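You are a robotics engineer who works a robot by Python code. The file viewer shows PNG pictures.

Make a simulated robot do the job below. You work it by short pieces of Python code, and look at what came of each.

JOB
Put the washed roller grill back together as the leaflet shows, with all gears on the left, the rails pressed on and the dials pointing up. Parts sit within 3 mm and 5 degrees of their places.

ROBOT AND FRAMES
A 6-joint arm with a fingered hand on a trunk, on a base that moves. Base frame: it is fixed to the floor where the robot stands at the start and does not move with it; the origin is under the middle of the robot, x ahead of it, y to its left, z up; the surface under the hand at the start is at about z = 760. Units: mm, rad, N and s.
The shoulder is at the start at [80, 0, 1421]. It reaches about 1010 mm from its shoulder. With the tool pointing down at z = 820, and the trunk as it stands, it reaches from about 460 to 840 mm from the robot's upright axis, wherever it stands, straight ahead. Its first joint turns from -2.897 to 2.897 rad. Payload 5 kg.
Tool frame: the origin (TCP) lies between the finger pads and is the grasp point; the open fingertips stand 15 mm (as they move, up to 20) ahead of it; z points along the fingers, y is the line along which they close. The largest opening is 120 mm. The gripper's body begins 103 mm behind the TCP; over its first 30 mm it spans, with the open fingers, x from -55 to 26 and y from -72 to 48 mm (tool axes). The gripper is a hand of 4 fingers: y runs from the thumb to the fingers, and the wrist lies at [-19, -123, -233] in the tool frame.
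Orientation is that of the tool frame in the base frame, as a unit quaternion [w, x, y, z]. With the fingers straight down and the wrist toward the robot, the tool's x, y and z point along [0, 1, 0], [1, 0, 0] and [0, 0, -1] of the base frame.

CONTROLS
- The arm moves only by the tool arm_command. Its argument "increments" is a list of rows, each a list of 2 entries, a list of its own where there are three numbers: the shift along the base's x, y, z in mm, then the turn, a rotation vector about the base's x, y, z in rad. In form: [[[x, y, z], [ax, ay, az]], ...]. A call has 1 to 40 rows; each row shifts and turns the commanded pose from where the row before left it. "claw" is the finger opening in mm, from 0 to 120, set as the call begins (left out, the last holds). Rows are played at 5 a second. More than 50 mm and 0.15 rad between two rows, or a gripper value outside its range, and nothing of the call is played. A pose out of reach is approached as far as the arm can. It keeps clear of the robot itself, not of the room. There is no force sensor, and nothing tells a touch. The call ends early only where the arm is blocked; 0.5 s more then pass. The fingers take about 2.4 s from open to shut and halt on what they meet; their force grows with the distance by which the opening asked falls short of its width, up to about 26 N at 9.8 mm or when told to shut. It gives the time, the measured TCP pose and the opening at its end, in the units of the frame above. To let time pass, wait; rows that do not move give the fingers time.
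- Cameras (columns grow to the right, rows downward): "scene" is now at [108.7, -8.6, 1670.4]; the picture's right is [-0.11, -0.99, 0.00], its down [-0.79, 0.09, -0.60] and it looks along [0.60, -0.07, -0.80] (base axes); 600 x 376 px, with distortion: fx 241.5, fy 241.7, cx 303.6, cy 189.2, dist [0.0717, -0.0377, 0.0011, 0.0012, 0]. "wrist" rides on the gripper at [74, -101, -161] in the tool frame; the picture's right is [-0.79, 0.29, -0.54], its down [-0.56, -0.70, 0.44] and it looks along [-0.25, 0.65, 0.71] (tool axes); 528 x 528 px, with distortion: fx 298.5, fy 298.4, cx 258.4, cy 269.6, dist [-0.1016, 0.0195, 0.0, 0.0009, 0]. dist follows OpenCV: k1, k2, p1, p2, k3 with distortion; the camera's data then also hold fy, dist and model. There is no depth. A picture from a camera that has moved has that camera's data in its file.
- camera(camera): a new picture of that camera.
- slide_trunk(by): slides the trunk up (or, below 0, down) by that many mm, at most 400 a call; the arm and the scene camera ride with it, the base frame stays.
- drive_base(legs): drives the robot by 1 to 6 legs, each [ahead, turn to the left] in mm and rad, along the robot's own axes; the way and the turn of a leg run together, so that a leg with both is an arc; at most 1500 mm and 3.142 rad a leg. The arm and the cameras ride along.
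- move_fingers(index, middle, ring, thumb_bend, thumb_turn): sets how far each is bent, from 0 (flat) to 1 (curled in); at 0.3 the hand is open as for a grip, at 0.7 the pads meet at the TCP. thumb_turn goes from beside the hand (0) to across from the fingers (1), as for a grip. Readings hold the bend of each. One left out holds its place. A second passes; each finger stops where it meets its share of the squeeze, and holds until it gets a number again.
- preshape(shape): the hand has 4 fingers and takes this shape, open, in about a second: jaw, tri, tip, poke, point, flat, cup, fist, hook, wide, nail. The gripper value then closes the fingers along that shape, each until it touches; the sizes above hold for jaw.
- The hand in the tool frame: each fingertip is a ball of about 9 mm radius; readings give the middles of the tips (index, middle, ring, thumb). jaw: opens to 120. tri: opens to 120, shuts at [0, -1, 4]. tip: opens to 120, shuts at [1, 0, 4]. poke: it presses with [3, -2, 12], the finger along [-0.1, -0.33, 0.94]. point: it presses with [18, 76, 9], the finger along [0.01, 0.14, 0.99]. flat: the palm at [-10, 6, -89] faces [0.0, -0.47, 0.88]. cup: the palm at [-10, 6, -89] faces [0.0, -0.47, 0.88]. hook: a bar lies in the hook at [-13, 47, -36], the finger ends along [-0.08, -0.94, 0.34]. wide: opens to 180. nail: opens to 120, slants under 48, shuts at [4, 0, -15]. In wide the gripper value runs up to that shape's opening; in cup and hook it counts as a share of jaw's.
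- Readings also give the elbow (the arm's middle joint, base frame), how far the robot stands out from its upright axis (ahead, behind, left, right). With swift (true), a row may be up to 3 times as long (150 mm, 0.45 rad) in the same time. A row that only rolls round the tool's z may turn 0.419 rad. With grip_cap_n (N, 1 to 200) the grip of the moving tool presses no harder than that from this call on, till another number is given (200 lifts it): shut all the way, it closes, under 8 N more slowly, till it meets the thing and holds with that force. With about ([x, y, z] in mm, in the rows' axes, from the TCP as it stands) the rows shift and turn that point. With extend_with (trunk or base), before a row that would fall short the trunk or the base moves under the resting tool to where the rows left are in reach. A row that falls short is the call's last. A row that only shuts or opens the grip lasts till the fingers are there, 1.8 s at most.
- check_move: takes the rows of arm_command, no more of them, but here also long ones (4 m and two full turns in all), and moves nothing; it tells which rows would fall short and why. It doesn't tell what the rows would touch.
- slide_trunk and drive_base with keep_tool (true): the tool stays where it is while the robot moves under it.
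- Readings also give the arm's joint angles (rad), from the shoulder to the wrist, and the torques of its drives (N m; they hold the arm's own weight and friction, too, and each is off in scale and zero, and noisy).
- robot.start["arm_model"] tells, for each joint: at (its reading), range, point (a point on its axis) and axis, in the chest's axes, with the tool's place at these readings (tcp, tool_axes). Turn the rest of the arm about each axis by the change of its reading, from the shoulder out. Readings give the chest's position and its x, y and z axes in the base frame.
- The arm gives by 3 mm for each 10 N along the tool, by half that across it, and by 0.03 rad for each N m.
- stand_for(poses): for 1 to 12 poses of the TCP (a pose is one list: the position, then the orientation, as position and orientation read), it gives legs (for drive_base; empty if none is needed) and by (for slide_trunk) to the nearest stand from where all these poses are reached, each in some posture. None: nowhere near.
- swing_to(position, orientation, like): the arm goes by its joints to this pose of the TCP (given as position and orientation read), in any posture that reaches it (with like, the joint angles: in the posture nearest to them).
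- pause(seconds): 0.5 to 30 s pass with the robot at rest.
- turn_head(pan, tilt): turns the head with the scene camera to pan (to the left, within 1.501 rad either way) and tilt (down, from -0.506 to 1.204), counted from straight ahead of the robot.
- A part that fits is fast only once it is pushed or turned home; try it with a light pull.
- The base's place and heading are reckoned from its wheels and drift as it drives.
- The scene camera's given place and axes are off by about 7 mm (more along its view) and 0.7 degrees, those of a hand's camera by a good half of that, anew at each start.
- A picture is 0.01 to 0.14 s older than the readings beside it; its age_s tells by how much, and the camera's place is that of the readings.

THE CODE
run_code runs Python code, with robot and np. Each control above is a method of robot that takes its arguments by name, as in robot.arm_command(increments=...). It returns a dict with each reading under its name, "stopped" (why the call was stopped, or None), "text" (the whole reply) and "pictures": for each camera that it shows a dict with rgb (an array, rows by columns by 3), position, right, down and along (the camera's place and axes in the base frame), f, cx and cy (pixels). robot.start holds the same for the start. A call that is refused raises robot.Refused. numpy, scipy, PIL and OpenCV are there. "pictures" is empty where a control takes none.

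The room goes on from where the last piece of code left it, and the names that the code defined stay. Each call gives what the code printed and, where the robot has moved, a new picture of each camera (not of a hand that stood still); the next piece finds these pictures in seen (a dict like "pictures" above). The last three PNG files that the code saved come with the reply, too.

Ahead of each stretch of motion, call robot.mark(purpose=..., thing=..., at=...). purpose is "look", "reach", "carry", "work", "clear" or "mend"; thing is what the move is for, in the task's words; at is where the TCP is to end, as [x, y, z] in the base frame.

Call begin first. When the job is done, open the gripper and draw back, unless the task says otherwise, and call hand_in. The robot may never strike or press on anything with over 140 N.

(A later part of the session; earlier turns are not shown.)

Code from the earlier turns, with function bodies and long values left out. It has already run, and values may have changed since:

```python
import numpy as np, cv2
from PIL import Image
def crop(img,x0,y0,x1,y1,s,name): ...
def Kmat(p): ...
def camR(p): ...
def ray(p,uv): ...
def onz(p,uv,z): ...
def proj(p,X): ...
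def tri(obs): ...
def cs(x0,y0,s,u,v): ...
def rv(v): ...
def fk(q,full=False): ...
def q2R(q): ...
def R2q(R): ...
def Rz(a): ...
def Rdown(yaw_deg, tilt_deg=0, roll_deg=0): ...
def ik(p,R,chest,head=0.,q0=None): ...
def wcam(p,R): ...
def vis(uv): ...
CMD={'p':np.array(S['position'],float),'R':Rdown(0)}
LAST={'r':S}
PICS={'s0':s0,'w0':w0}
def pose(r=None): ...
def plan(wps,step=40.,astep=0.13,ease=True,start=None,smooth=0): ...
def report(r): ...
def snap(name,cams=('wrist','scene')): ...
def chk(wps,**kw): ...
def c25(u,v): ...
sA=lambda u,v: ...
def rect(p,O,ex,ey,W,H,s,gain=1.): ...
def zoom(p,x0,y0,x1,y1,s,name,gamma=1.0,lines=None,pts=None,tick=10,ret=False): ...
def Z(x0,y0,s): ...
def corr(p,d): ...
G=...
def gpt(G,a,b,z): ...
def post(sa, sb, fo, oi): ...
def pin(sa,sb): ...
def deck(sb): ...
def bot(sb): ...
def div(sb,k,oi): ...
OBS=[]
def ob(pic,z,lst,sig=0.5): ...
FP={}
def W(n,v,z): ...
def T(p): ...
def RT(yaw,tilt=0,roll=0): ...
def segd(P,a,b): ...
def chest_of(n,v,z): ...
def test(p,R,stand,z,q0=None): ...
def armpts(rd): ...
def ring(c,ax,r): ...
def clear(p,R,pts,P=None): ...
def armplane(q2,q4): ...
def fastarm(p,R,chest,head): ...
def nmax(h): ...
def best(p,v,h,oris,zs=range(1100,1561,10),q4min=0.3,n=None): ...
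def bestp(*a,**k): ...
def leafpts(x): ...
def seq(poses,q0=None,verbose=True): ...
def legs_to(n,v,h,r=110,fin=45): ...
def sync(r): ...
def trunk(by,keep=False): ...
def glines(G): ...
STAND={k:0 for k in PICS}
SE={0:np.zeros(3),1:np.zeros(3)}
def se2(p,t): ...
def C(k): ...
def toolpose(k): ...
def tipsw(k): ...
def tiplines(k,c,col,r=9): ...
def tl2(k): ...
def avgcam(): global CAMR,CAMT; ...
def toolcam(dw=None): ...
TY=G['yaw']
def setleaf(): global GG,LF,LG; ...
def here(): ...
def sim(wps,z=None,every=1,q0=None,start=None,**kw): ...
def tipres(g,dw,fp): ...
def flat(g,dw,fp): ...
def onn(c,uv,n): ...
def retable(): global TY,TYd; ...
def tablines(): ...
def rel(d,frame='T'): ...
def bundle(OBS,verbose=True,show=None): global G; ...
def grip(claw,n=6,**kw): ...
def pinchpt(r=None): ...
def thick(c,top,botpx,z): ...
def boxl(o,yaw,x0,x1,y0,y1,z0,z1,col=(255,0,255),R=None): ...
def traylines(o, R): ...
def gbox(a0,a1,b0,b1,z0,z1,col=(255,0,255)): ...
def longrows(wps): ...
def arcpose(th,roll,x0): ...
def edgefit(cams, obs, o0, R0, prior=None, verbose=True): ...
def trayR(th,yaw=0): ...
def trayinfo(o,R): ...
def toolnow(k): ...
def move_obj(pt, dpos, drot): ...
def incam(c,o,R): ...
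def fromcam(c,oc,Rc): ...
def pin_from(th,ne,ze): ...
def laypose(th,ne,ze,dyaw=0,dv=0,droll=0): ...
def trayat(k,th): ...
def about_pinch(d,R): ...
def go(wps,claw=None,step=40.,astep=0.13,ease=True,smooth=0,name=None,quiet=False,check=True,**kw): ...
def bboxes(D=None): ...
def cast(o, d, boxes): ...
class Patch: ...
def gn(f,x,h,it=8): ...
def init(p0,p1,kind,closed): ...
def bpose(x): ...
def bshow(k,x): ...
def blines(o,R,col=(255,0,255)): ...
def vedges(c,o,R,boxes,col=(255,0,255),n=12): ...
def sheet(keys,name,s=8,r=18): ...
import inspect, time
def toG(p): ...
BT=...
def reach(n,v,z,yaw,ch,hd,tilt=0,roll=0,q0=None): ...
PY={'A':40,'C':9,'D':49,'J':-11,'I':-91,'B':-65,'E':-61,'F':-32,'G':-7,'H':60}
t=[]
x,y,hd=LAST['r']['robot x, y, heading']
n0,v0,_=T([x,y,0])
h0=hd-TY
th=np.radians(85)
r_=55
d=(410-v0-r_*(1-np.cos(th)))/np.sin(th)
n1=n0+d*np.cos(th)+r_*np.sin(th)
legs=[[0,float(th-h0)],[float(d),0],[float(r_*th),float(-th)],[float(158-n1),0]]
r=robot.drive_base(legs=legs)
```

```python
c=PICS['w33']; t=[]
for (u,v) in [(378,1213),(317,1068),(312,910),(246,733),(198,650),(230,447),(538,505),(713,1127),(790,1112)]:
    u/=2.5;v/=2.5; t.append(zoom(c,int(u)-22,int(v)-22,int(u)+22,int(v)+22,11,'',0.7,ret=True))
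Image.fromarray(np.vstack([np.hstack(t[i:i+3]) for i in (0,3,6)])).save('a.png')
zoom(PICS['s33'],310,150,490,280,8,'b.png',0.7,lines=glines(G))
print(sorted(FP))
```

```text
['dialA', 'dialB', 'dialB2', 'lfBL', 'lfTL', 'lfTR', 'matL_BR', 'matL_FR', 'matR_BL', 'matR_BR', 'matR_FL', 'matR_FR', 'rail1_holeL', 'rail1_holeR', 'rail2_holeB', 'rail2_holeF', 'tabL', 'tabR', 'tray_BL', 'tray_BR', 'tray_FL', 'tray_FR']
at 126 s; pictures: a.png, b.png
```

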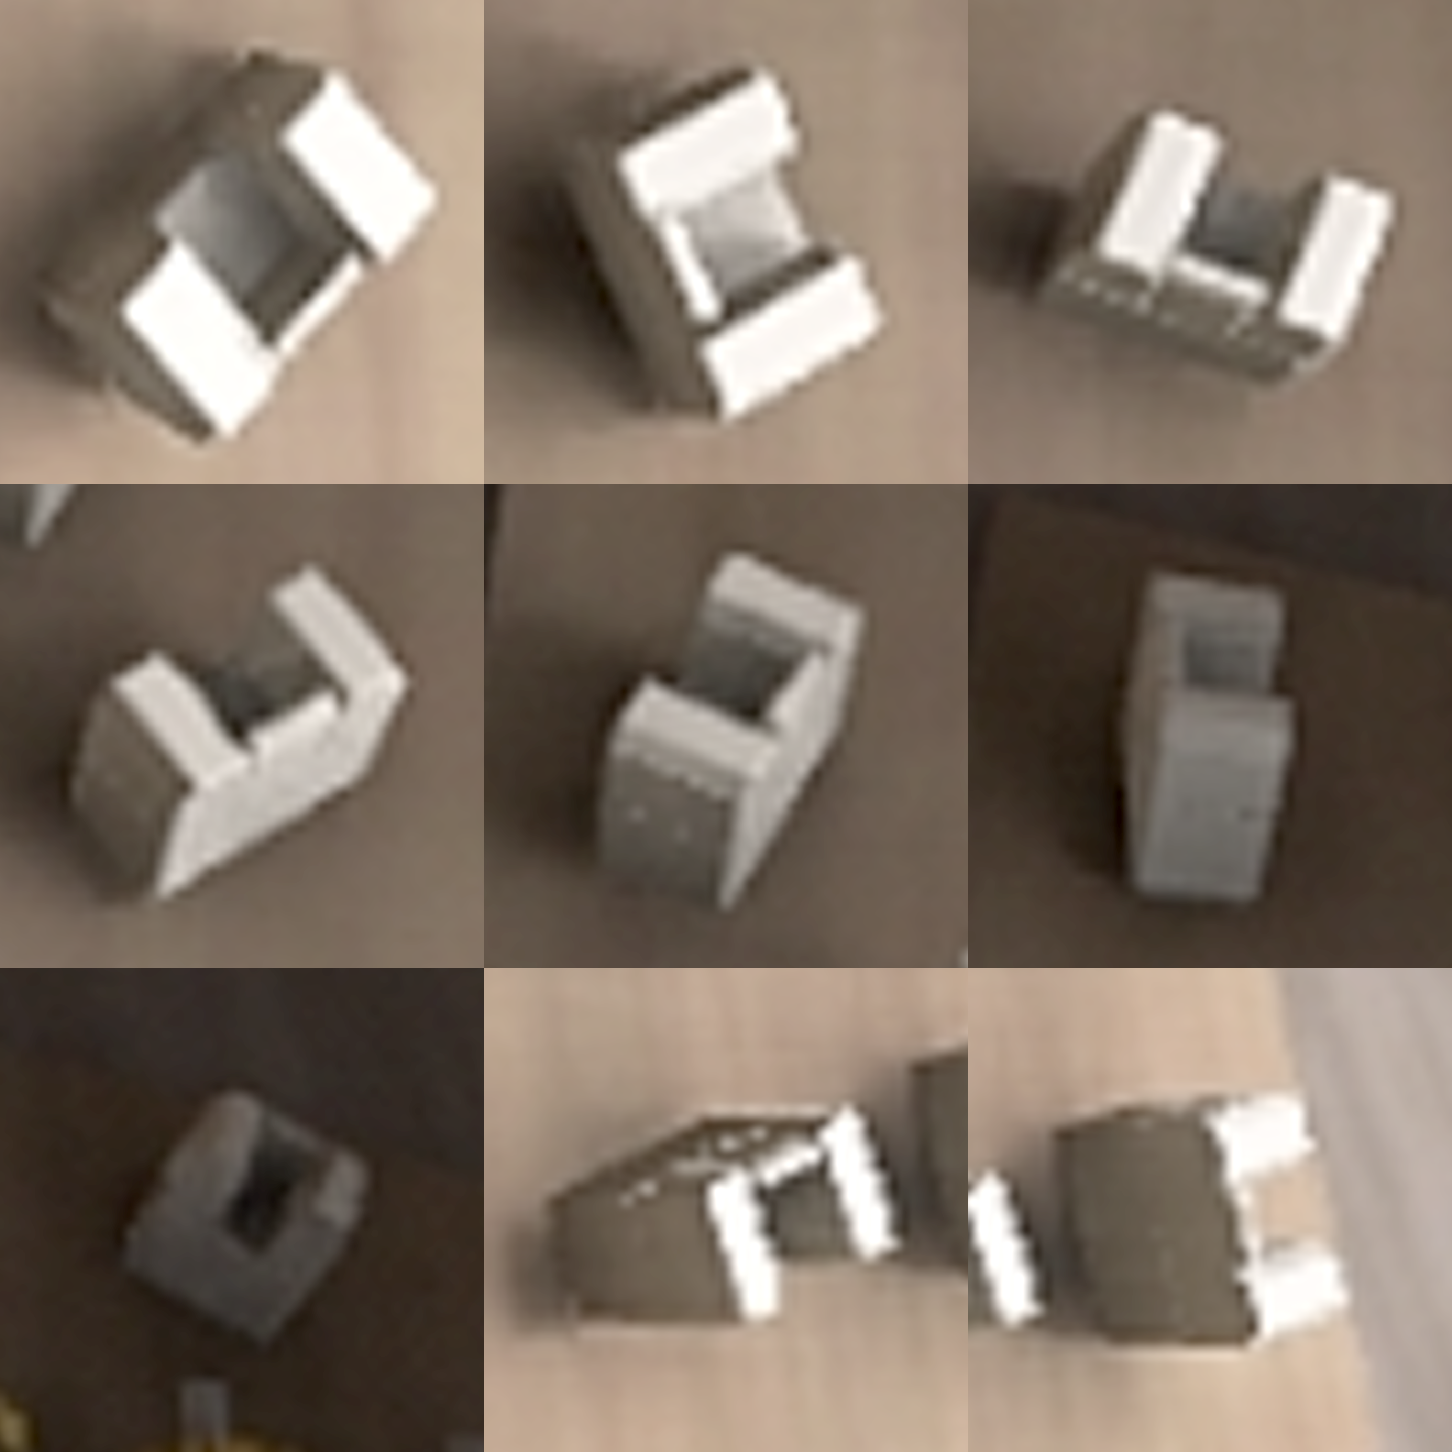

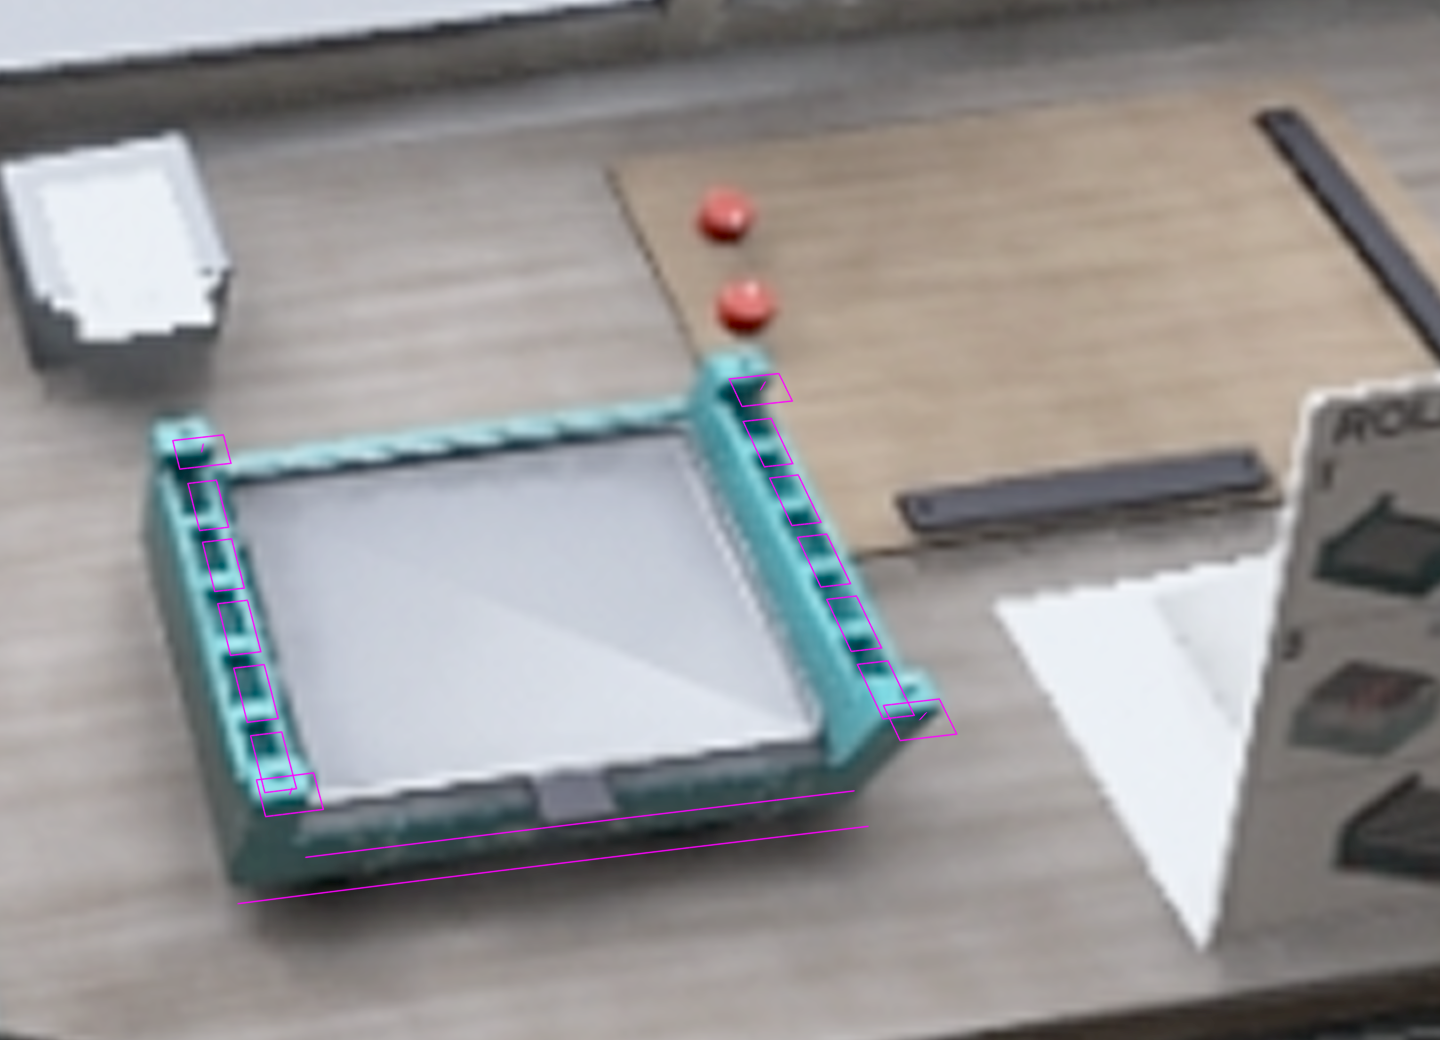

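```python
z=Z(310,150,8)
ob('s33',z,[(pin(1,1),(185,431)),(pin(1,-1),(745,361)),(pin(-1,1),(275,777)),(pin(-1,-1),(908,689)),(bot(1),(232,882)),(deck(-1),(835,763)),
  ('rail1_holeL',(925,508)),('rail1_holeR',(1245,465)),('rail2_holeB',(1280,120)),('dialA',(726,208)),('dialB2',(746,300)),('matR_BL',(610,168)),('lfTL',(1310,398)),
  (post(1,1,'e','o'),(152,423)),(post(1,1,'e','i'),(203,416)),(post(-1,-1,'e','o'),(940,707))],0.5)
z=Z(0,0,2.5); ob('w33',z,[('matL_BR',(829,1166)),('matL_FL',(182,393))],0.7); ob('w32',z,[('matL_FL',(372,95)),('matL_FR',(335,453))],0.7)
ob('s33',z,[('matL_FL',(459,686))],0.7)
for s in SE: 
    if s!=4: SE[s]=SE[s]+0
bundle(OBS,show=['matL','dial','rail']); retable()
```

```text
cost 98.6 {'gx': 688.2, 'gy': -132.3, 'yaw': -0.2447, 'z0': 766.9, 'A': 104.2, 'Bo': 164.6, 'Bi': 137.4, 'PL': 17.9, 'zp': 876.9, 'zpin': 884.3, 'zd': 819.1, 'zw': 861.2, 'pitch': 36.0, 'pa': 29.0, 'pb': 15.3}
sd [2.01 1.89 0.   1.48 0.28 0.37 0.33 0.26 1.25 1.27 1.39 1.27 0.15 0.49 0.23]
dw [ 0.28 -1.1  -8.24] [-0.26 -0.18  0.45] sd [0.46 0.48 1.19] [0.09 0.09 0.1 ]
ds [4.07 0.51 0.06] [-0.33  0.29  0.6 ]
SE {0: (array([ 3.29, -6.4 ]), np.float64(-0.32)), 1: (array([ 0.17, -9.13]), np.float64(0.83)), 2: (array([ 0.46, -5.51]), np.float64(0.36)), 3: (array([-0.91, -5.14]), np.float64(0.34)), 4: (array([0., 0.]), np.float64(0.0))}
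s0 0.27 1.2@25 | s3 0.36 1.0@3 | s33 0.36 0.7@2 | s8 0.31 0.8@4 | w0 0.56 1.7@25 | w1 0.37 1.0@36 | w2 0.31 0.5@2 | w22 0.10 0.2@6 | w23 0.29 0.4@0 | w24 0.30 0.5@0 | w3 0.27 0.7@12 | w32 0.29 1.0@27 | w33 0.14 0.2@0 | w4 0.23 0.5@5 | w5 0.16 0.4@0 | w8 0.21 0.5@2
dialA [ 888.05 -434.78  784.61] T [ 968.04 -201.41  784.61] sd [2.72 2.2  1.56]
dialB [ 820.45 -408.51  784.84] T [ 896.04 -192.69  784.84] sd [2.68 2.2  1.59]
dialB2 [ 824.61 -402.77  784.61] T [ 898.65 -186.1   784.61] sd [2.73 2.31 1.59]
matL_BR [953.55  68.97 764.94] T [906.79 302.88 764.94] sd [1.92 1.74 1.57]
matL_FL [814.7  633.11 767.5 ] T [632.61 815.09 767.5 ] sd [2.39 3.31 3.24]
matL_FR [625.67 217.35 764.9 ] T [552.39 365.48 764.9 ] sd [1.78 1.94 1.54]
rail1_holeL [ 671.29 -407.58  776.38] T [ 751.29 -228.71  776.38] sd [2.66 2.23 1.69]
rail1_holeR [ 625.66 -593.03  776.38] T [ 752.99 -419.68  776.38] sd [3.16 2.45 1.74]
rail2_holeB [ 821.35 -811.99  776.37] T [ 996.8  -583.39  776.37] sd [3.77 2.85 1.69]
rail2_holeF [ 636.81 -767.3   776.37] T [ 806.94 -585.77  776.37] sd [3.75 2.79 1.75]
TY -14.01777431412581 grill [699.74  38.38   0.  ] chest [ 157.37  409.62 1483.3 ]
at 126 s; pictures: none, as the robot has not moved
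```

```python
from scipy.ndimage import binary_dilation, binary_erosion
def cbox(a,b,lab,extra=()):
    N=[[-1,0,0],[1,0,0],[0,-1,0],[0,1,0],[0,0,-1],[0,0,1]]; D=[-a[0],b[0],-a[1],b[1],-a[2],b[2]]; lab=list(lab)
    for n,p,l in extra: n=np.array(n,float)/np.linalg.norm(n); N.append(n); D.append(n@np.array(p,float)); lab.append(l)
    return np.array(N,np.float32),np.array(D,np.float32),np.array(lab)
BD=dict(l=27.,t=14.,h=30.,hb=16.,s=10.,w=2.5,hw=26.,s2=15.,hc=25.)
def bparts(D=None):
    D=D or BD; l,t,s=D['l']/2,D['t']/2,D['s']/2; dx=D['s2']/2-s; dz=D['h']-D['hc']
    # labels: 1 -x,2 +x,3 open face,4 closed face,5 bottom,6 top,7 slot floor,8/9 slot sides,10/11 chamfers,12 wall inner,13 wall top
    return [cbox([-l,-t,0],[l,t,D['hb']],[1,2,3,4,5,7]),
      cbox([-l,-t,D['hb']-.01],[-s,t,D['h']],[1,8,3,4,5,6],[([dz,0,dx],[-s,0,D['hc']],10)]),
      cbox([s,-t,D['hb']-.01],[l,t,D['h']],[9,2,3,4,5,6],[([-dz,0,dx],[s,0,D['hc']],11)]),
      cbox([-s-.01,t-D['w'],D['hb']-.01],[s+.01,t,D['hw']],[13,13,12,4,5,13])]
def castp(o,d,parts,best=None,lab=None,off=0):
    if best is None: best=np.full(len(d),np.inf,np.float32); lab=np.zeros(len(d),np.int16)
    o=np.asarray(o,np.float32); d=np.asarray(d,np.float32)
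    for N,D,L in parts:
        den=d@N.T; den=np.where(np.abs(den)<1e-7,1e-7,den); t=(D-N@o)/den
        tn=np.where(den<0,t,-np.inf); k=tn.argmax(1); tn=tn.max(1); tf=np.where(den>0,t,np.inf).min(1)
        hit=(tn<tf)&(tn>0)&(tn<best); best[hit]=tn[hit]; lab[hit]=L[k[hit]]+off
    return best,lab
LIN=1.6; PSF=0.55
class RF:
    def __init__(s,c,box,mask=None,ss=3,sig=2.5):
        x0,y0,x1,y1=[int(round(v)) for v in box]; Hh,Ww=c['rgb'].shape[:2]; x0=max(x0,0);y0=max(y0,0);x1=min(x1,Ww);y1=min(y1,Hh)
        s.box=(x0,y0,x1,y1); s.c=c; s.ss=ss; s.sig=sig; s.raw=c['rgb'][y0:y1,x0:x1].astype(np.float32)/255; s.I=s.raw**LIN; s.h,s.w=s.I.shape[:2]
        u,v=np.meshgrid(x0-0.5+(np.arange(s.w*ss)+.5)/ss,y0-0.5+(np.arange(s.h*ss)+.5)/ss)
        s.d=ray(c,np.c_[u.ravel(),v.ravel()]).astype(np.float32); s.m=np.ones((s.h,s.w),np.float32) if mask is None else mask[y0:y1,x0:x1].astype(np.float32); s.wt=s.m
    def labels(s,objs,base=None):
        b,l=(None,None) if base is None else (base[0].copy(),base[1].copy())
        for o,R,parts,off in objs: b,l=castp(R.T@(s.c['position']-o),s.d@R.astype(np.float32),parts,b,l,off)
        return b,l
    def synth(s,objs,base=None):
        l=s.labels(objs,base)[1].reshape(s.h*s.ss,s.w*s.ss); out=np.zeros_like(s.I)
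        for k in np.unique(l):
            cov=cv2.GaussianBlur((l==k).astype(np.float32),(0,0),PSF*s.ss*0.85); cov=cv2.resize(cov,(s.w,s.h),interpolation=cv2.INTER_AREA)
            w=cov**4*s.m; 
            if w.sum()<1e-6: out+=cov[...,None]*s.I; continue
            mean=(w[...,None]*s.I).sum((0,1))/w.sum(); den=cv2.GaussianBlur(w,(0,0),s.sig); e=0.02*den.max()
            out+=cov[...,None]*(cv2.GaussianBlur(w[...,None]*s.I,(0,0),s.sig)+e*mean)/(den+e)[...,None]
        s.l=l; return out
    def band(s,objs,base=None,r=3,only=None):
        l=s.labels(objs,base)[1].reshape(s.h*s.ss,s.w*s.ss)[s.ss//2::s.ss,s.ss//2::s.ss]
        if only is not None: l=np.where(only(l),l,0)
        e=np.zeros(l.shape,bool); e[:-1]|=l[:-1]!=l[1:]; e[1:]|=l[:-1]!=l[1:]; e[:,:-1]|=l[:,:-1]!=l[:,1:]; e[:,1:]|=l[:,:-1]!=l[:,1:]
        s.wt=binary_dilation(e,iterations=r)*s.m; s.sel=s.wt>0
    def res(s,objs,base=None,sc=0.06):
        r=(np.maximum(s.synth(objs,base),1e-5)**(1/LIN)-s.raw)[s.sel]/sc; n=np.sqrt((r**2).mean(1,keepdims=True))+1e-6
        return (r*np.sqrt(2*(np.sqrt(1+n**2)-1))/n).ravel()
    def show(s,objs,base=None,z=10,gamma=0.7):
        sy=np.maximum(s.synth(objs,base),0)**(1/LIN); up=lambda a:cv2.resize((255*np.clip(a,0,1)**gamma).astype(np.uint8),None,fx=z,fy=z,interpolation=cv2.INTER_CUBIC)
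        a=up(s.raw); b=up(sy*(0.4+0.6*s.m[...,None])); return a,b
def pedges(parts):
    E=[]
    for N,D,L in parts:
        N=N.astype(float)
        for i in range(len(N)):
            for j in range(i+1,len(N)):
                u=np.cross(N[i],N[j]); nu=np.linalg.norm(u)
                if nu<1e-6: continue
                u/=nu; p=np.linalg.solve(np.array([N[i],N[j],u]),[D[i],D[j],0]); lo,hi=-1e9,1e9
                for k in range(len(N)):
                    if k in(i,j): continue
                    a=N[k]@u; b=D[k]-N[k]@p
                    if abs(a)<1e-7:
                        if b<-1e-4: hi=-1e9
                    elif a>0: hi=min(hi,b/a)
                    else: lo=max(lo,b/a)
                if hi-lo>0.05: E.append((p+lo*u,p+hi*u))
    return E
def wire(c,o,R,parts,col=(255,0,255),n=10):
    oc=R.T@(c['position']-o); L=[]
    for A,B in pedges(parts):
        P=np.linspace(A,B,n+1); M=(P[:-1]+P[1:])/2; d=M-oc; dist=np.linalg.norm(d,axis=1); t,_=castp(oc,d/dist[:,None],parts)
        for i in np.where(t>dist-0.3)[0]: L.append(([o+R@P[i],o+R@P[i+1]],col))
    return L
ZM=765.
UV33=dict(B=(378,1213),C=(317,1068),D=(312,910),E=(246,733),F=(198,650),G=(230,447),H=(538,505),I=(713,1127),J=(790,1112))
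BT['G']=(658,772,173); c=C('w33'); t0=time.time()
BX={}
def brf(c,x,mask=None,r=None):
    o,R=bpose(x); u=proj(c,[o+R@[i*15,j*8,z] for i in(-1,1) for j in(-1,1) for z in(0,31)]); return RF(c,[*(u.min(0)-7),*(u.max(0)+8)],mask)
for k,uv in UV33.items():
    p=onz(c,np.array(uv)/2.5,ZM+15)[0]; x=np.array([p[0],p[1],np.radians(BT[k][2]-90)+TY]); F=brf(c,x)
    for it in range(2):
        F.band([(*bpose(x),bparts(),0)]); x,cst=gn(lambda x:F.res([(*bpose(x),bparts(),0)]),x,[.5,.5,.03],6)
    BX[k]=x; bshow(k,x); print('   ',cst/F.sel.sum(),time.time()-t0)
t=[]
for k in UV33:
    o,R=bpose(BX[k]); u=proj(c,o+[0,0,15])[0].astype(int); t.append(zoom(c,u[0]-22,u[1]-22,u[0]+22,u[1]+22,11,'',0.7,lines=wire(c,o,R,bparts()),ret=True))
Image.fromarray(np.vstack([np.hstack(t[i:i+3]) for i in (0,3,6)])).save('a.png')
```

```text
B [663.07 387.32] closed face heading -65.6
    3.5765336084549952 2.870885133743286
C [650.16 444.85] closed face heading -167.1
    3.9153441075849837 5.779502868652344
D [660.1 509.2] closed face heading -124.3
    3.9666774313420157 8.055718421936035
E [646.21 595.27] closed face heading -61.6
    2.89485098462586 9.085374116897583
F [631.08 639.08] closed face heading -31.5
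    1.8697975003733571 10.500049114227295
G [656.61 764.46] closed face heading 177.4
    0.4481634911070479 11.591141700744629
H [846.44 740.27] closed face heading 56.8
    0.2749722465794748 12.832009553909302
I [830.3  353.68] closed face heading 87.0
    4.879083329212817 14.502989530563354
J [879.9 340.6] closed face heading 169.5
    2.3770160527192346 15.793389081954956
at 126 s; pictures: a.png
```

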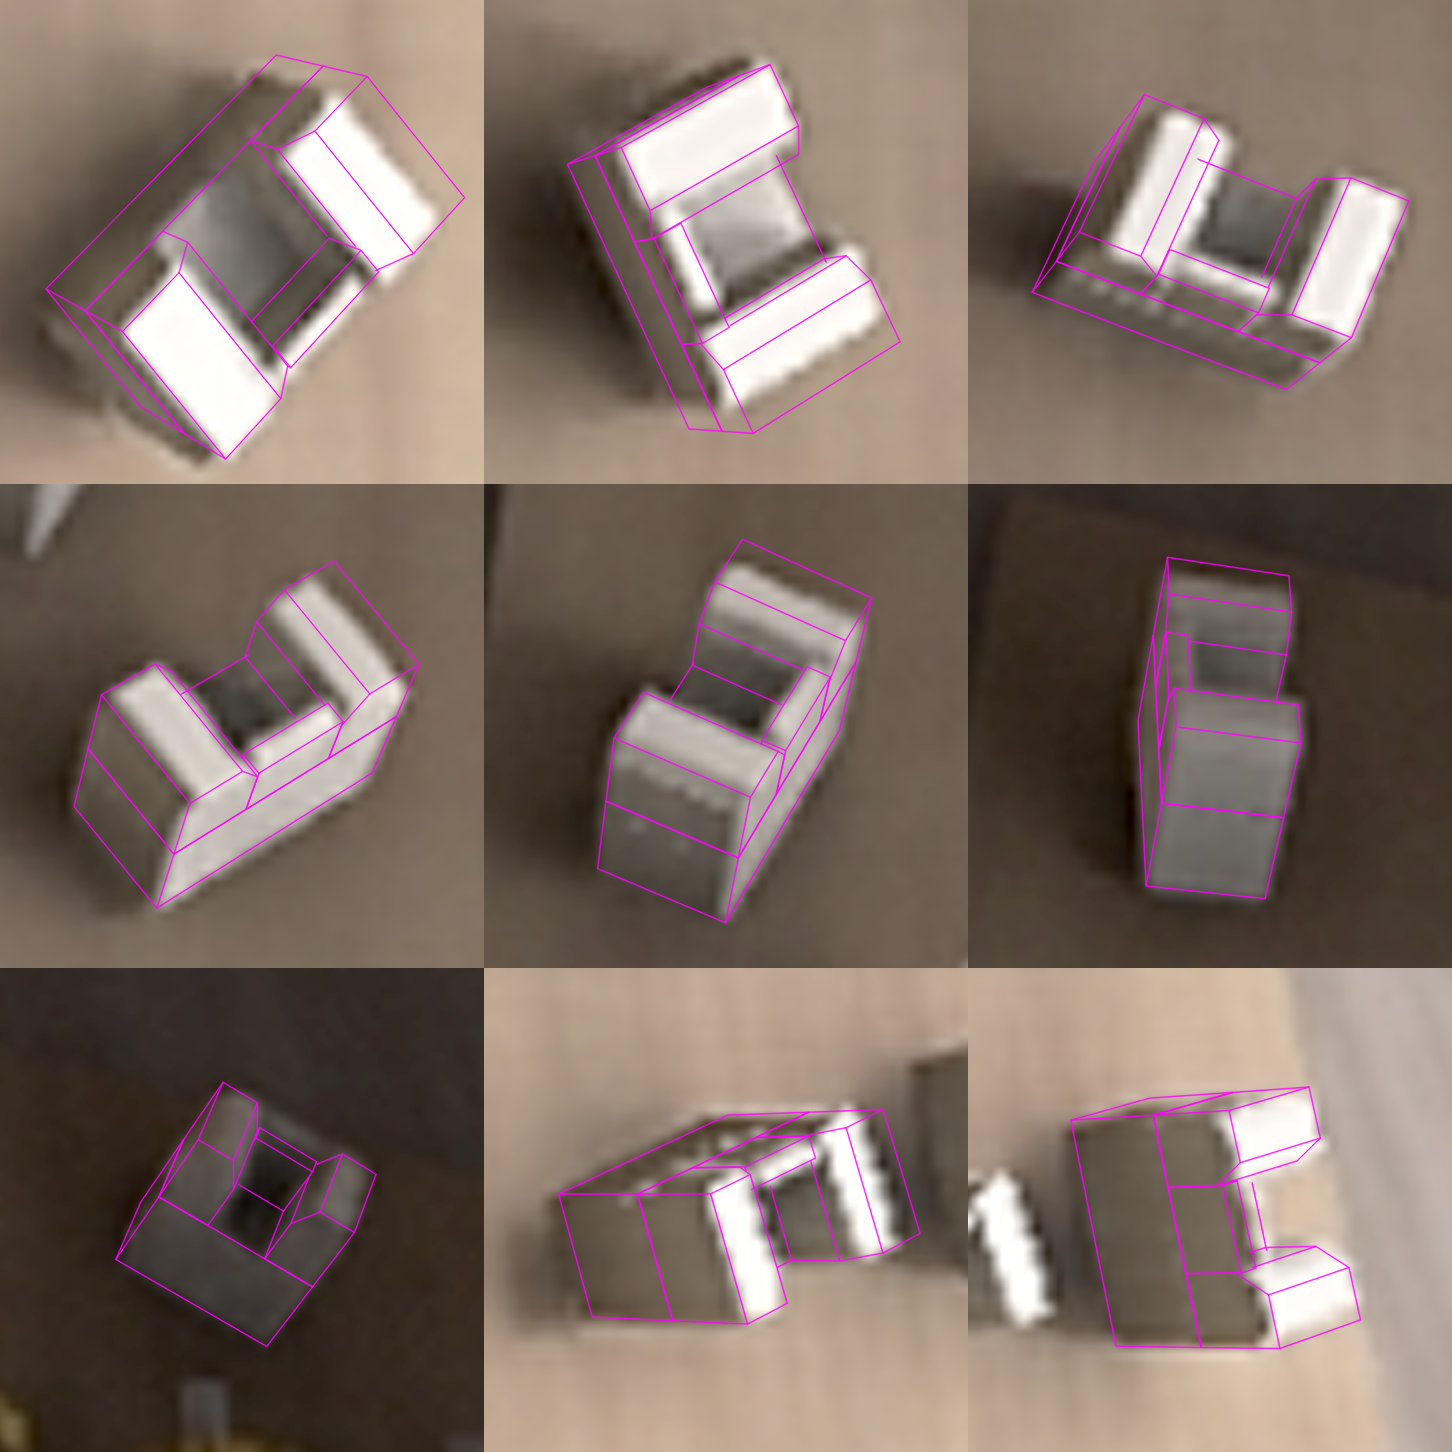

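```python
BD=dict(l=26.5,t=14.,h=30.,hb=15.,s=10.,w=2.5,hw=27.,s2=11.5,hc=28.,l2=22.5,ho=27.)
def bparts(D=None):
    D=D or BD; l,t,s=D['l']/2,D['t']/2,D['s']/2; dx=D['s2']/2-s; dz=D['h']-D['hc']; ex=l-D['l2']/2; ez=D['h']-D['ho']
    return [cbox([-l,-t,0],[l,t,D['hb']],[1,2,3,4,5,7]),
      cbox([-l,-t,D['hb']-.01],[-s,t,D['h']],[1,8,3,4,5,6],[([dz,0,dx],[-s,0,D['hc']],10),([-ez,0,ex],[-l,0,D['ho']],14)]),
      cbox([s,-t,D['hb']-.01],[l,t,D['h']],[9,2,3,4,5,6],[([-dz,0,dx],[s,0,D['hc']],11),([ez,0,ex],[l,0,D['ho']],15)]),
      cbox([-s-.01,t-D['w'],D['hb']-.01],[s+.01,t,D['hw']],[13,13,12,4,5,13])]
def fitdims(items,keys,it=3,verbose=True):
    # items: list of [RF,x]; joint Gauss-Newton, poses eliminated per item
    global BD
    hk=np.array([0.5]*len(keys)); hx=np.array([.4,.4,.025])
    for _ in range(it):
        Hs=np.eye(len(keys))*1.0; gs=np.zeros(len(keys)); keep=[]; tot=0
        for it_ in items:
            F,x=it_; f=lambda x,D:F.res([(*bpose(x),bparts(D),0)]); F.band([(*bpose(x),bparts(),0)]); r=f(x,BD); tot+=r@r
            Jx=np.array([(f(x+np.eye(3)[i]*hx[i],BD)-f(x-np.eye(3)[i]*hx[i],BD))/2 for i in range(3)]).T
            Jd=np.array([(f(x,{**BD,k:BD[k]+hk[i]})-f(x,{**BD,k:BD[k]-hk[i]}))/2 for i,k in enumerate(keys)]).T
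            A=np.linalg.inv(Jx.T@Jx); B=Jx.T@Jd; Hs+=Jd.T@Jd-B.T@A@B; gs+=Jd.T@r-B.T@A@(Jx.T@r); keep.append((A,B,Jx.T@r))
        dd=np.clip(-1.4*np.linalg.solve(Hs,gs),-2,2)
        for it_,(A,B,g) in zip(items,keep): it_[1]=it_[1]+np.clip(-A@(1.4*g+B@dd),-2,2)*hx
        for i,k in enumerate(keys): BD[k]+=dd[i]*hk[i]
        BD['s2']=max(BD['s2'],BD['s']+0.6); BD['hc']=min(BD['hc'],BD['h']-0.6); BD['ho']=min(BD['ho'],BD['h']-0.6); BD['l2']=min(BD['l2'],BD['l']-0.6)
        if verbose: print(round(tot),{k:round(float(v),1) for k,v in BD.items()})
items=[[brf(c,BX[k]),BX[k].copy()] for k in UV33]; t0=time.time()
for it_ in items:
    F,x=it_; F.band([(*bpose(x),bparts(),0)]); it_[1],_=gn(lambda x:F.res([(*bpose(x),bparts(),0)]),x,[.5,.5,.03],4)
fitdims(items,list(BD),5); print(time.time()-t0)
t=[]
for k,(F,x) in zip(UV33,items):
    BX[k]=x; o,R=bpose(BX[k]); u=proj(c,o+[0,0,15])[0].astype(int); t.append(zoom(c,u[0]-22,u[1]-22,u[0]+22,u[1]+22,11,'',0.7,lines=wire(c,o,R,bparts()),ret=True))
Image.fromarray(np.vstack([np.hstack(t[i:i+3]) for i in (0,3,6)])).save('a.png')
```

```text
13097 {'l': 25.7, 't': 13.9, 'h': 29.6, 'hb': 15.2, 's': 9.0, 'w': 2.1, 'hw': 28.0, 's2': 12.5, 'hc': 27.5, 'l2': 23.3, 'ho': 26.0}
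11120 {'l': 26.7, 't': 14.0, 'h': 29.6, 'hb': 15.3, 's': 9.4, 'w': 2.0, 'hw': 29.0, 's2': 12.8, 'hc': 26.5, 'l2': 22.4, 'ho': 26.9}
10595 {'l': 26.1, 't': 14.0, 'h': 29.5, 'hb': 15.2, 's': 8.8, 'w': 2.2, 'hw': 29.9, 's2': 12.7, 'hc': 26.2, 'l2': 22.9, 'ho': 26.3}
11119 {'l': 26.7, 't': 13.9, 'h': 29.6, 'hb': 15.3, 's': 9.2, 'w': 1.8, 'hw': 29.5, 's2': 12.9, 'hc': 26.2, 'l2': 22.5, 'ho': 26.5}
10939 {'l': 26.0, 't': 14.0, 'h': 29.4, 'hb': 15.0, 's': 8.9, 'w': 2.3, 'hw': 29.7, 's2': 12.6, 'hc': 25.8, 'l2': 22.9, 'ho': 25.7}
53.35649394989014
at 126 s; pictures: a.png
```

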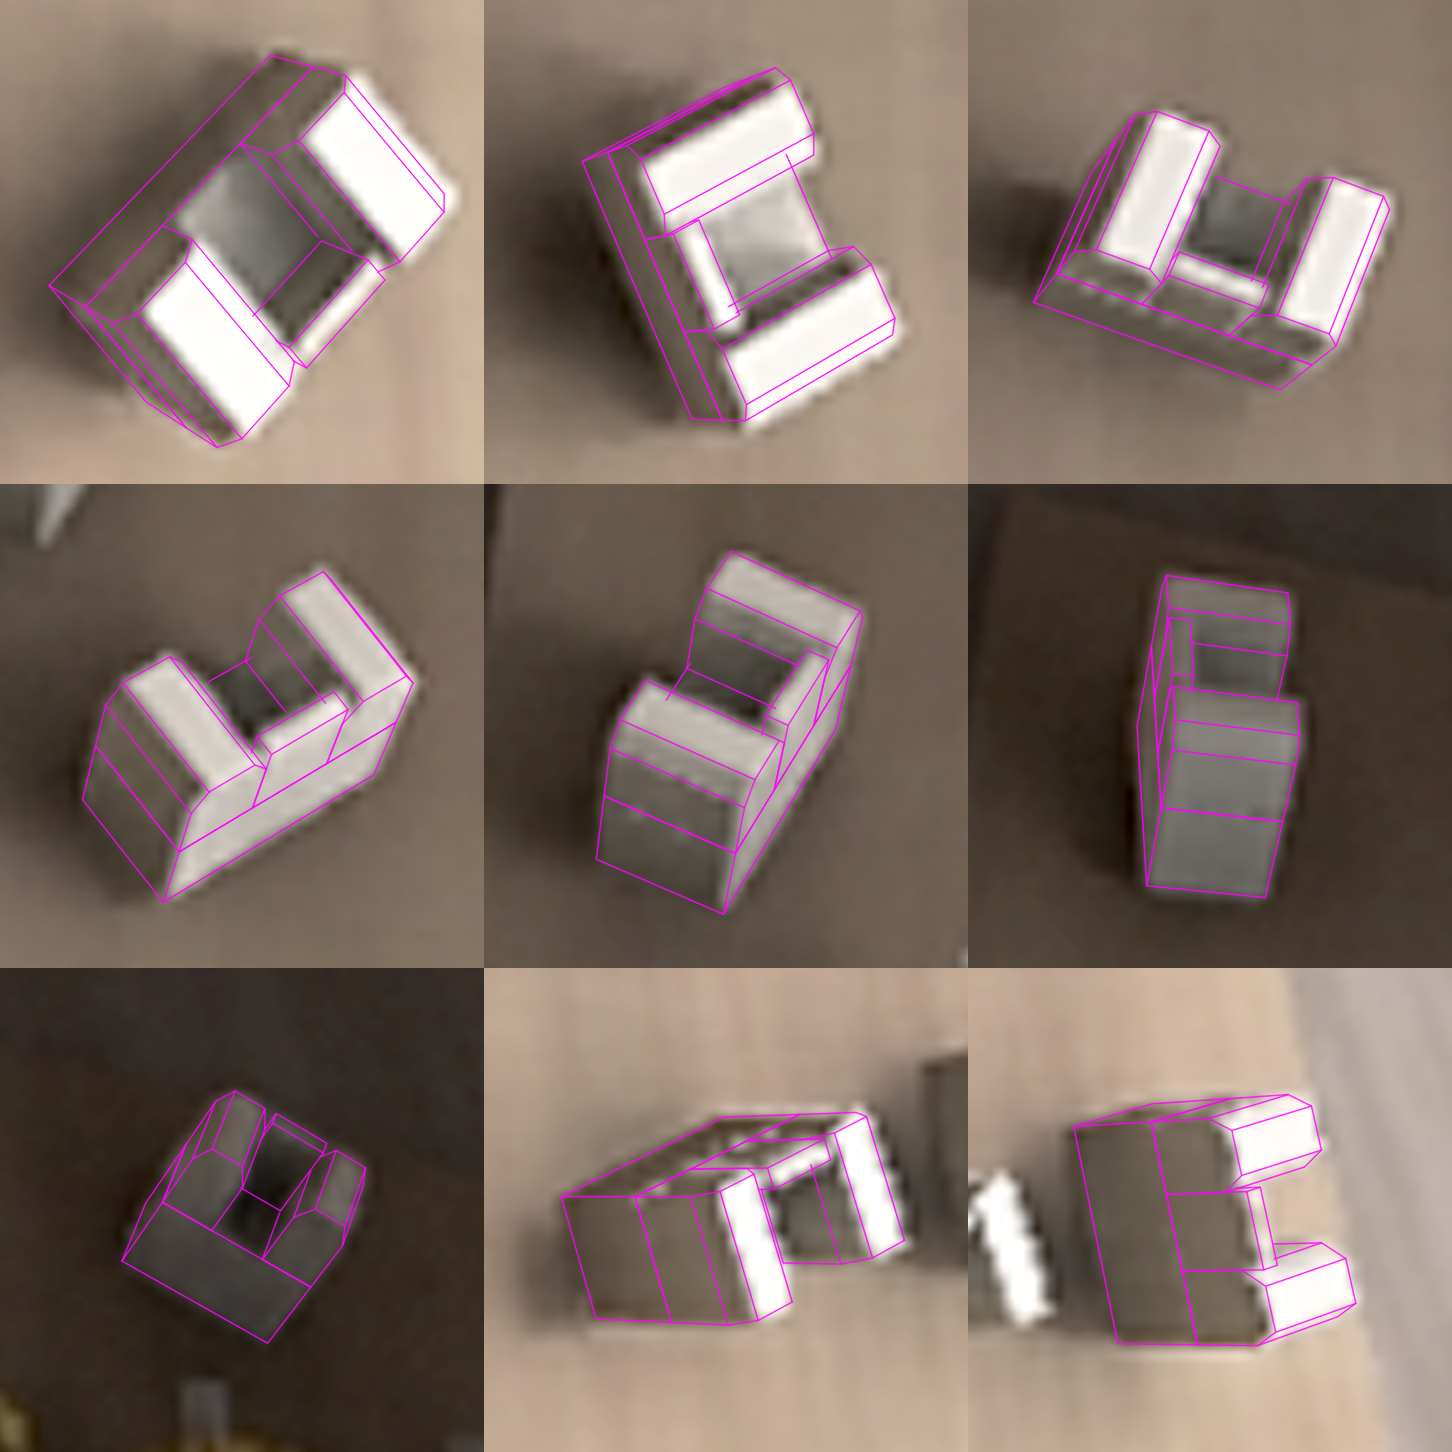

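```python
BD=dict(l=26.3,t=14.,h=29.7,hb=15.,s=9.,w=2.1,hw=29.7,s2=12.7,hc=26.,l2=22.7,ho=26.)
for k in BX: bshow(k,BX[k])
PT=np.array([1.2,0.2,4.2]); HG=24.
def wrap(a): return (a+180)%360-180
def bgrasp(k,thumb_closed,dz=0):
    x=BX[k]; h=np.degrees(x[2]-TY)+90; yaw=wrap(h+180 if thumb_closed else h); R=RT(yaw)
    return np.array([x[0],x[1],ZM+HG+dz])-R@PT,R
p,R=bgrasp('D',True,50)
sim([(p,R),bgrasp('D',True)],z=1430,start=(CMD['p']-[0,0,53],CMD['R']))
robot.mark(purpose='reach',thing='left bearing block 1',at=bgrasp('D',True)[0].tolist())
trunk(-53)
go([(p,R)],claw=30,name='34')
zoom(PICS['w34'],0,0,528,528,2.5,'b.png',0.8)
```

```text
B [660.69 386.51] closed face heading -64.7
C [649.53 447.51] closed face heading -168.5
D [660.68 508.58] closed face heading -123.0
E [645.46 594.34] closed face heading -62.5
F [630.73 638.35] closed face heading -32.0
G [656.53 764.06] closed face heading 177.9
H [847.03 740.53] closed face heading 57.6
I [828.68 354.11] closed face heading 87.9
J [880.16 340.27] closed face heading 169.7
5 rows; max err 0.0 leaf 596 grill 185 elbow z 1022 qmin [ 0.01 -0.02  1.71  0.51 -1.56 -1.05] qmax [ 0.03  0.08  1.89  0.56 -1.36 -0.84] end [ 0.01 -0.02  1.71  0.56 -1.36 -1.05]
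t 127.5 pos [808.  299.8 909.5] err [-0.3  1.4 -1.8] aerr deg [-0.05  0.15 -0.  ] w 50.5 stop None
  q [0.035, 0.113, 0.0, 1.901, 0.494, -1.578, -0.794] tq [0.81, 14.1, -0.19, 8.69, 0.95, 0.84, 0.12] chest [251.6, 359.5, 1432.1] elbow [409.2, 312.9, 1031.9]
t 128.5 pos [764.3 333.5 839.8] err [-0.57  1.11 -3.4 ] aerr deg [-0.26 -0.01 -0.17] w 30.7 stop None
  q [0.002, -0.012, 0.0, 1.84, 0.541, -1.471, -0.983] tq [1.49, 11.98, -0.27, 9.53, 1.2, 0.49, 0.21] chest [251.5, 359.6, 1432.1] elbow [361.5, 325.3, 1025.3]
at 128 s; pictures: scene, wrist, b.png
```

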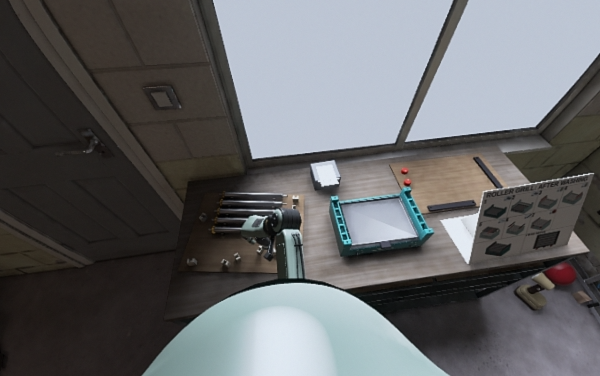

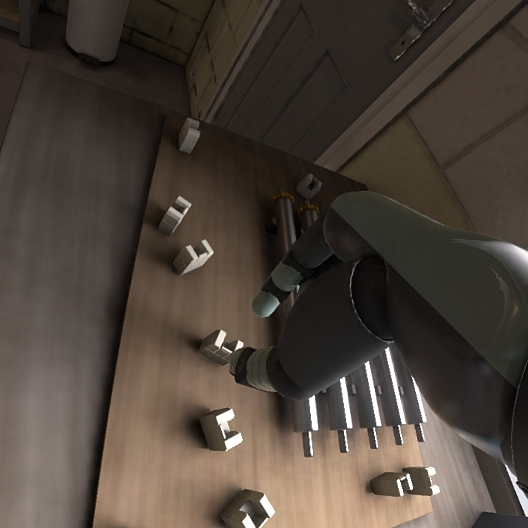

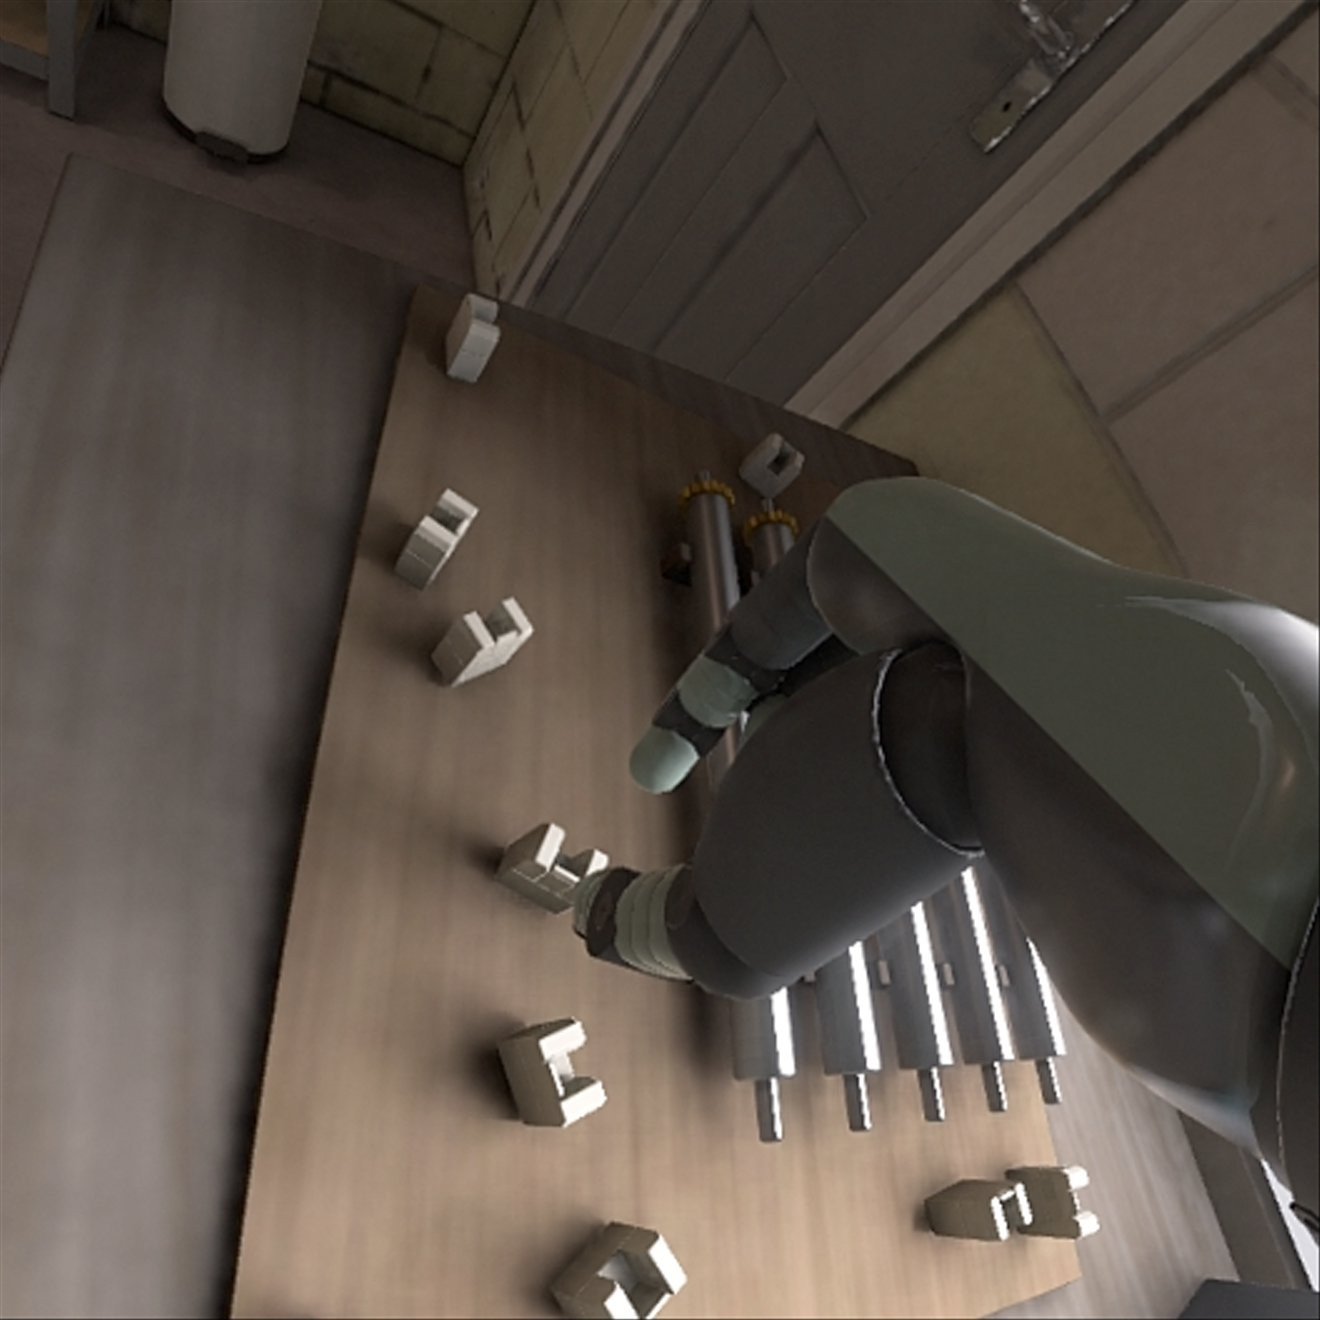

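```python
CMD['p']=CMD['p']+[-0.4,1.2,-2.6]
def handmask(k,grow=2):
    # thumb, index and palm as seen by the wrist camera, from the fingertip readings
    tc=toolcam(); tp=np.array(PICS[k]['rd']['fingertips']); M=np.zeros((528,528),np.uint8)
    ui,ut=proj(tc,tp[[0,3]]); 
    cv2.fillPoly(M,[np.array([(277,345),(285,310),(310,278),(324,255),(322,215),(345,190),(375,190),(450,227),(528,245),(528,490),(490,455),(440,430),(410,385),(392,345),(345,385),(305,400),(280,392)],np.int32)],1)
    cv2.line(M,tuple(np.round(ui).astype(int).tolist()),(300,262),1,26); cv2.line(M,(300,262),(335,225),1,34)
    cv2.line(M,tuple(np.round(ut).astype(int).tolist()),tuple(np.round((ut+[290,370])/2+[0,3]).astype(int).tolist()),1,32); cv2.line(M,tuple(np.round(ut+[14,3]).astype(int).tolist()),(290,370),1,42)
    return ~binary_dilation(M>0,iterations=grow)
def fitblock(pk,x,mask=None,it=2,zm=None):
    c=C(pk); F=brf(c,x,mask); P=bparts(); g=lambda x:[(np.array([x[0],x[1],ZM if zm is None else zm]),Rz(x[2]),P,0)]
    for _ in range(it):
        F.band(g(x)); x,cst=gn(lambda x:F.res(g(x)),x,[.4,.4,.025],5)
    return x,cst/F.sel.sum()
def bsheet(pk,X,name='a.png',r=24,s=9):
    c=C(pk); t=[]
    for x in X:
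        o,R=bpose(x); u=proj(c,o+[0,0,15])[0].astype(int); t.append(zoom(c,u[0]-r,u[1]-r,u[0]+r,u[1]+r,s,'',0.7,lines=wire(c,o,R,bparts()),ret=True))
    n=min(3,len(t))
    while len(t)%n: t.append(t[0]*0)
    Image.fromarray(np.vstack([np.hstack(t[i:i+n]) for i in range(0,len(t),n)])).save(name)
m=handmask('w34'); B33={};B34={}
for k in 'BCDEFGH':
    B33[k],c1=fitblock('w33',BX[k],it=1); B34[k],c2=fitblock('w34',BX[k],m)
    p,e=tri([(C(pk),proj(C(pk),[*x[:2],ZM+20])[0]) for pk,x in(('w33',B33[k]),('w34',B34[k]))])[:2]
    print(k,T([*B33[k][:2],0])[:2],T([*(B34[k]-B33[k])[:2],0])[:2],np.degrees(B34[k][2]-B33[k][2]).round(1),round(c1,2),round(c2,2),'z',(p[2]-20).round(1),e)
bsheet('w34',[B34[k] for k in 'BCDEFG'])
im=PICS['w34']['rgb'].copy(); im[~m]=im[~m]//2+[60,0,0]; zoom(im,180,180,420,420,4,'b.png')
```

```text
B [661.21 386.65] [1.88 0.43] 0.3 1.6 1.2 z 769.6 [array([ 0.07, -0.65]), array([-0.07,  0.92])]
C [649.63 446.97] [1.81 0.98] 0.1 1.87 1.7 z 770.5 [array([-0.06, -0.63]), array([0.05, 0.86])]
D [660.67 508.56] [2.03 1.66] 0.3 1.46 1.16 z 771.8 [array([-0.21, -0.54]), array([0.2 , 0.73])]
E [645.62 594.53] [1.88 2.54] -0.4 1.06 0.77 z 772.8 [array([-0.3 , -0.35]), array([0.29, 0.49])]
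F [630.6  638.13] [-1.   -1.53] -0.3 0.74 2.36 z 760.4 [array([0.13, 0.12]), array([-0.12, -0.17])]
G [656.53 764.06] [1.98 4.34] -0.0 0.23 0.27 z 772.7 [array([-0.23, -0.19]), array([0.2 , 0.25])]
H [846.9  740.42] [3.46 3.68] -0.1 0.16 0.19 z 771.0 [array([-0.18, -0.25]), array([0.16, 0.3 ])]
at 128 s; pictures: a.png, b.png
```

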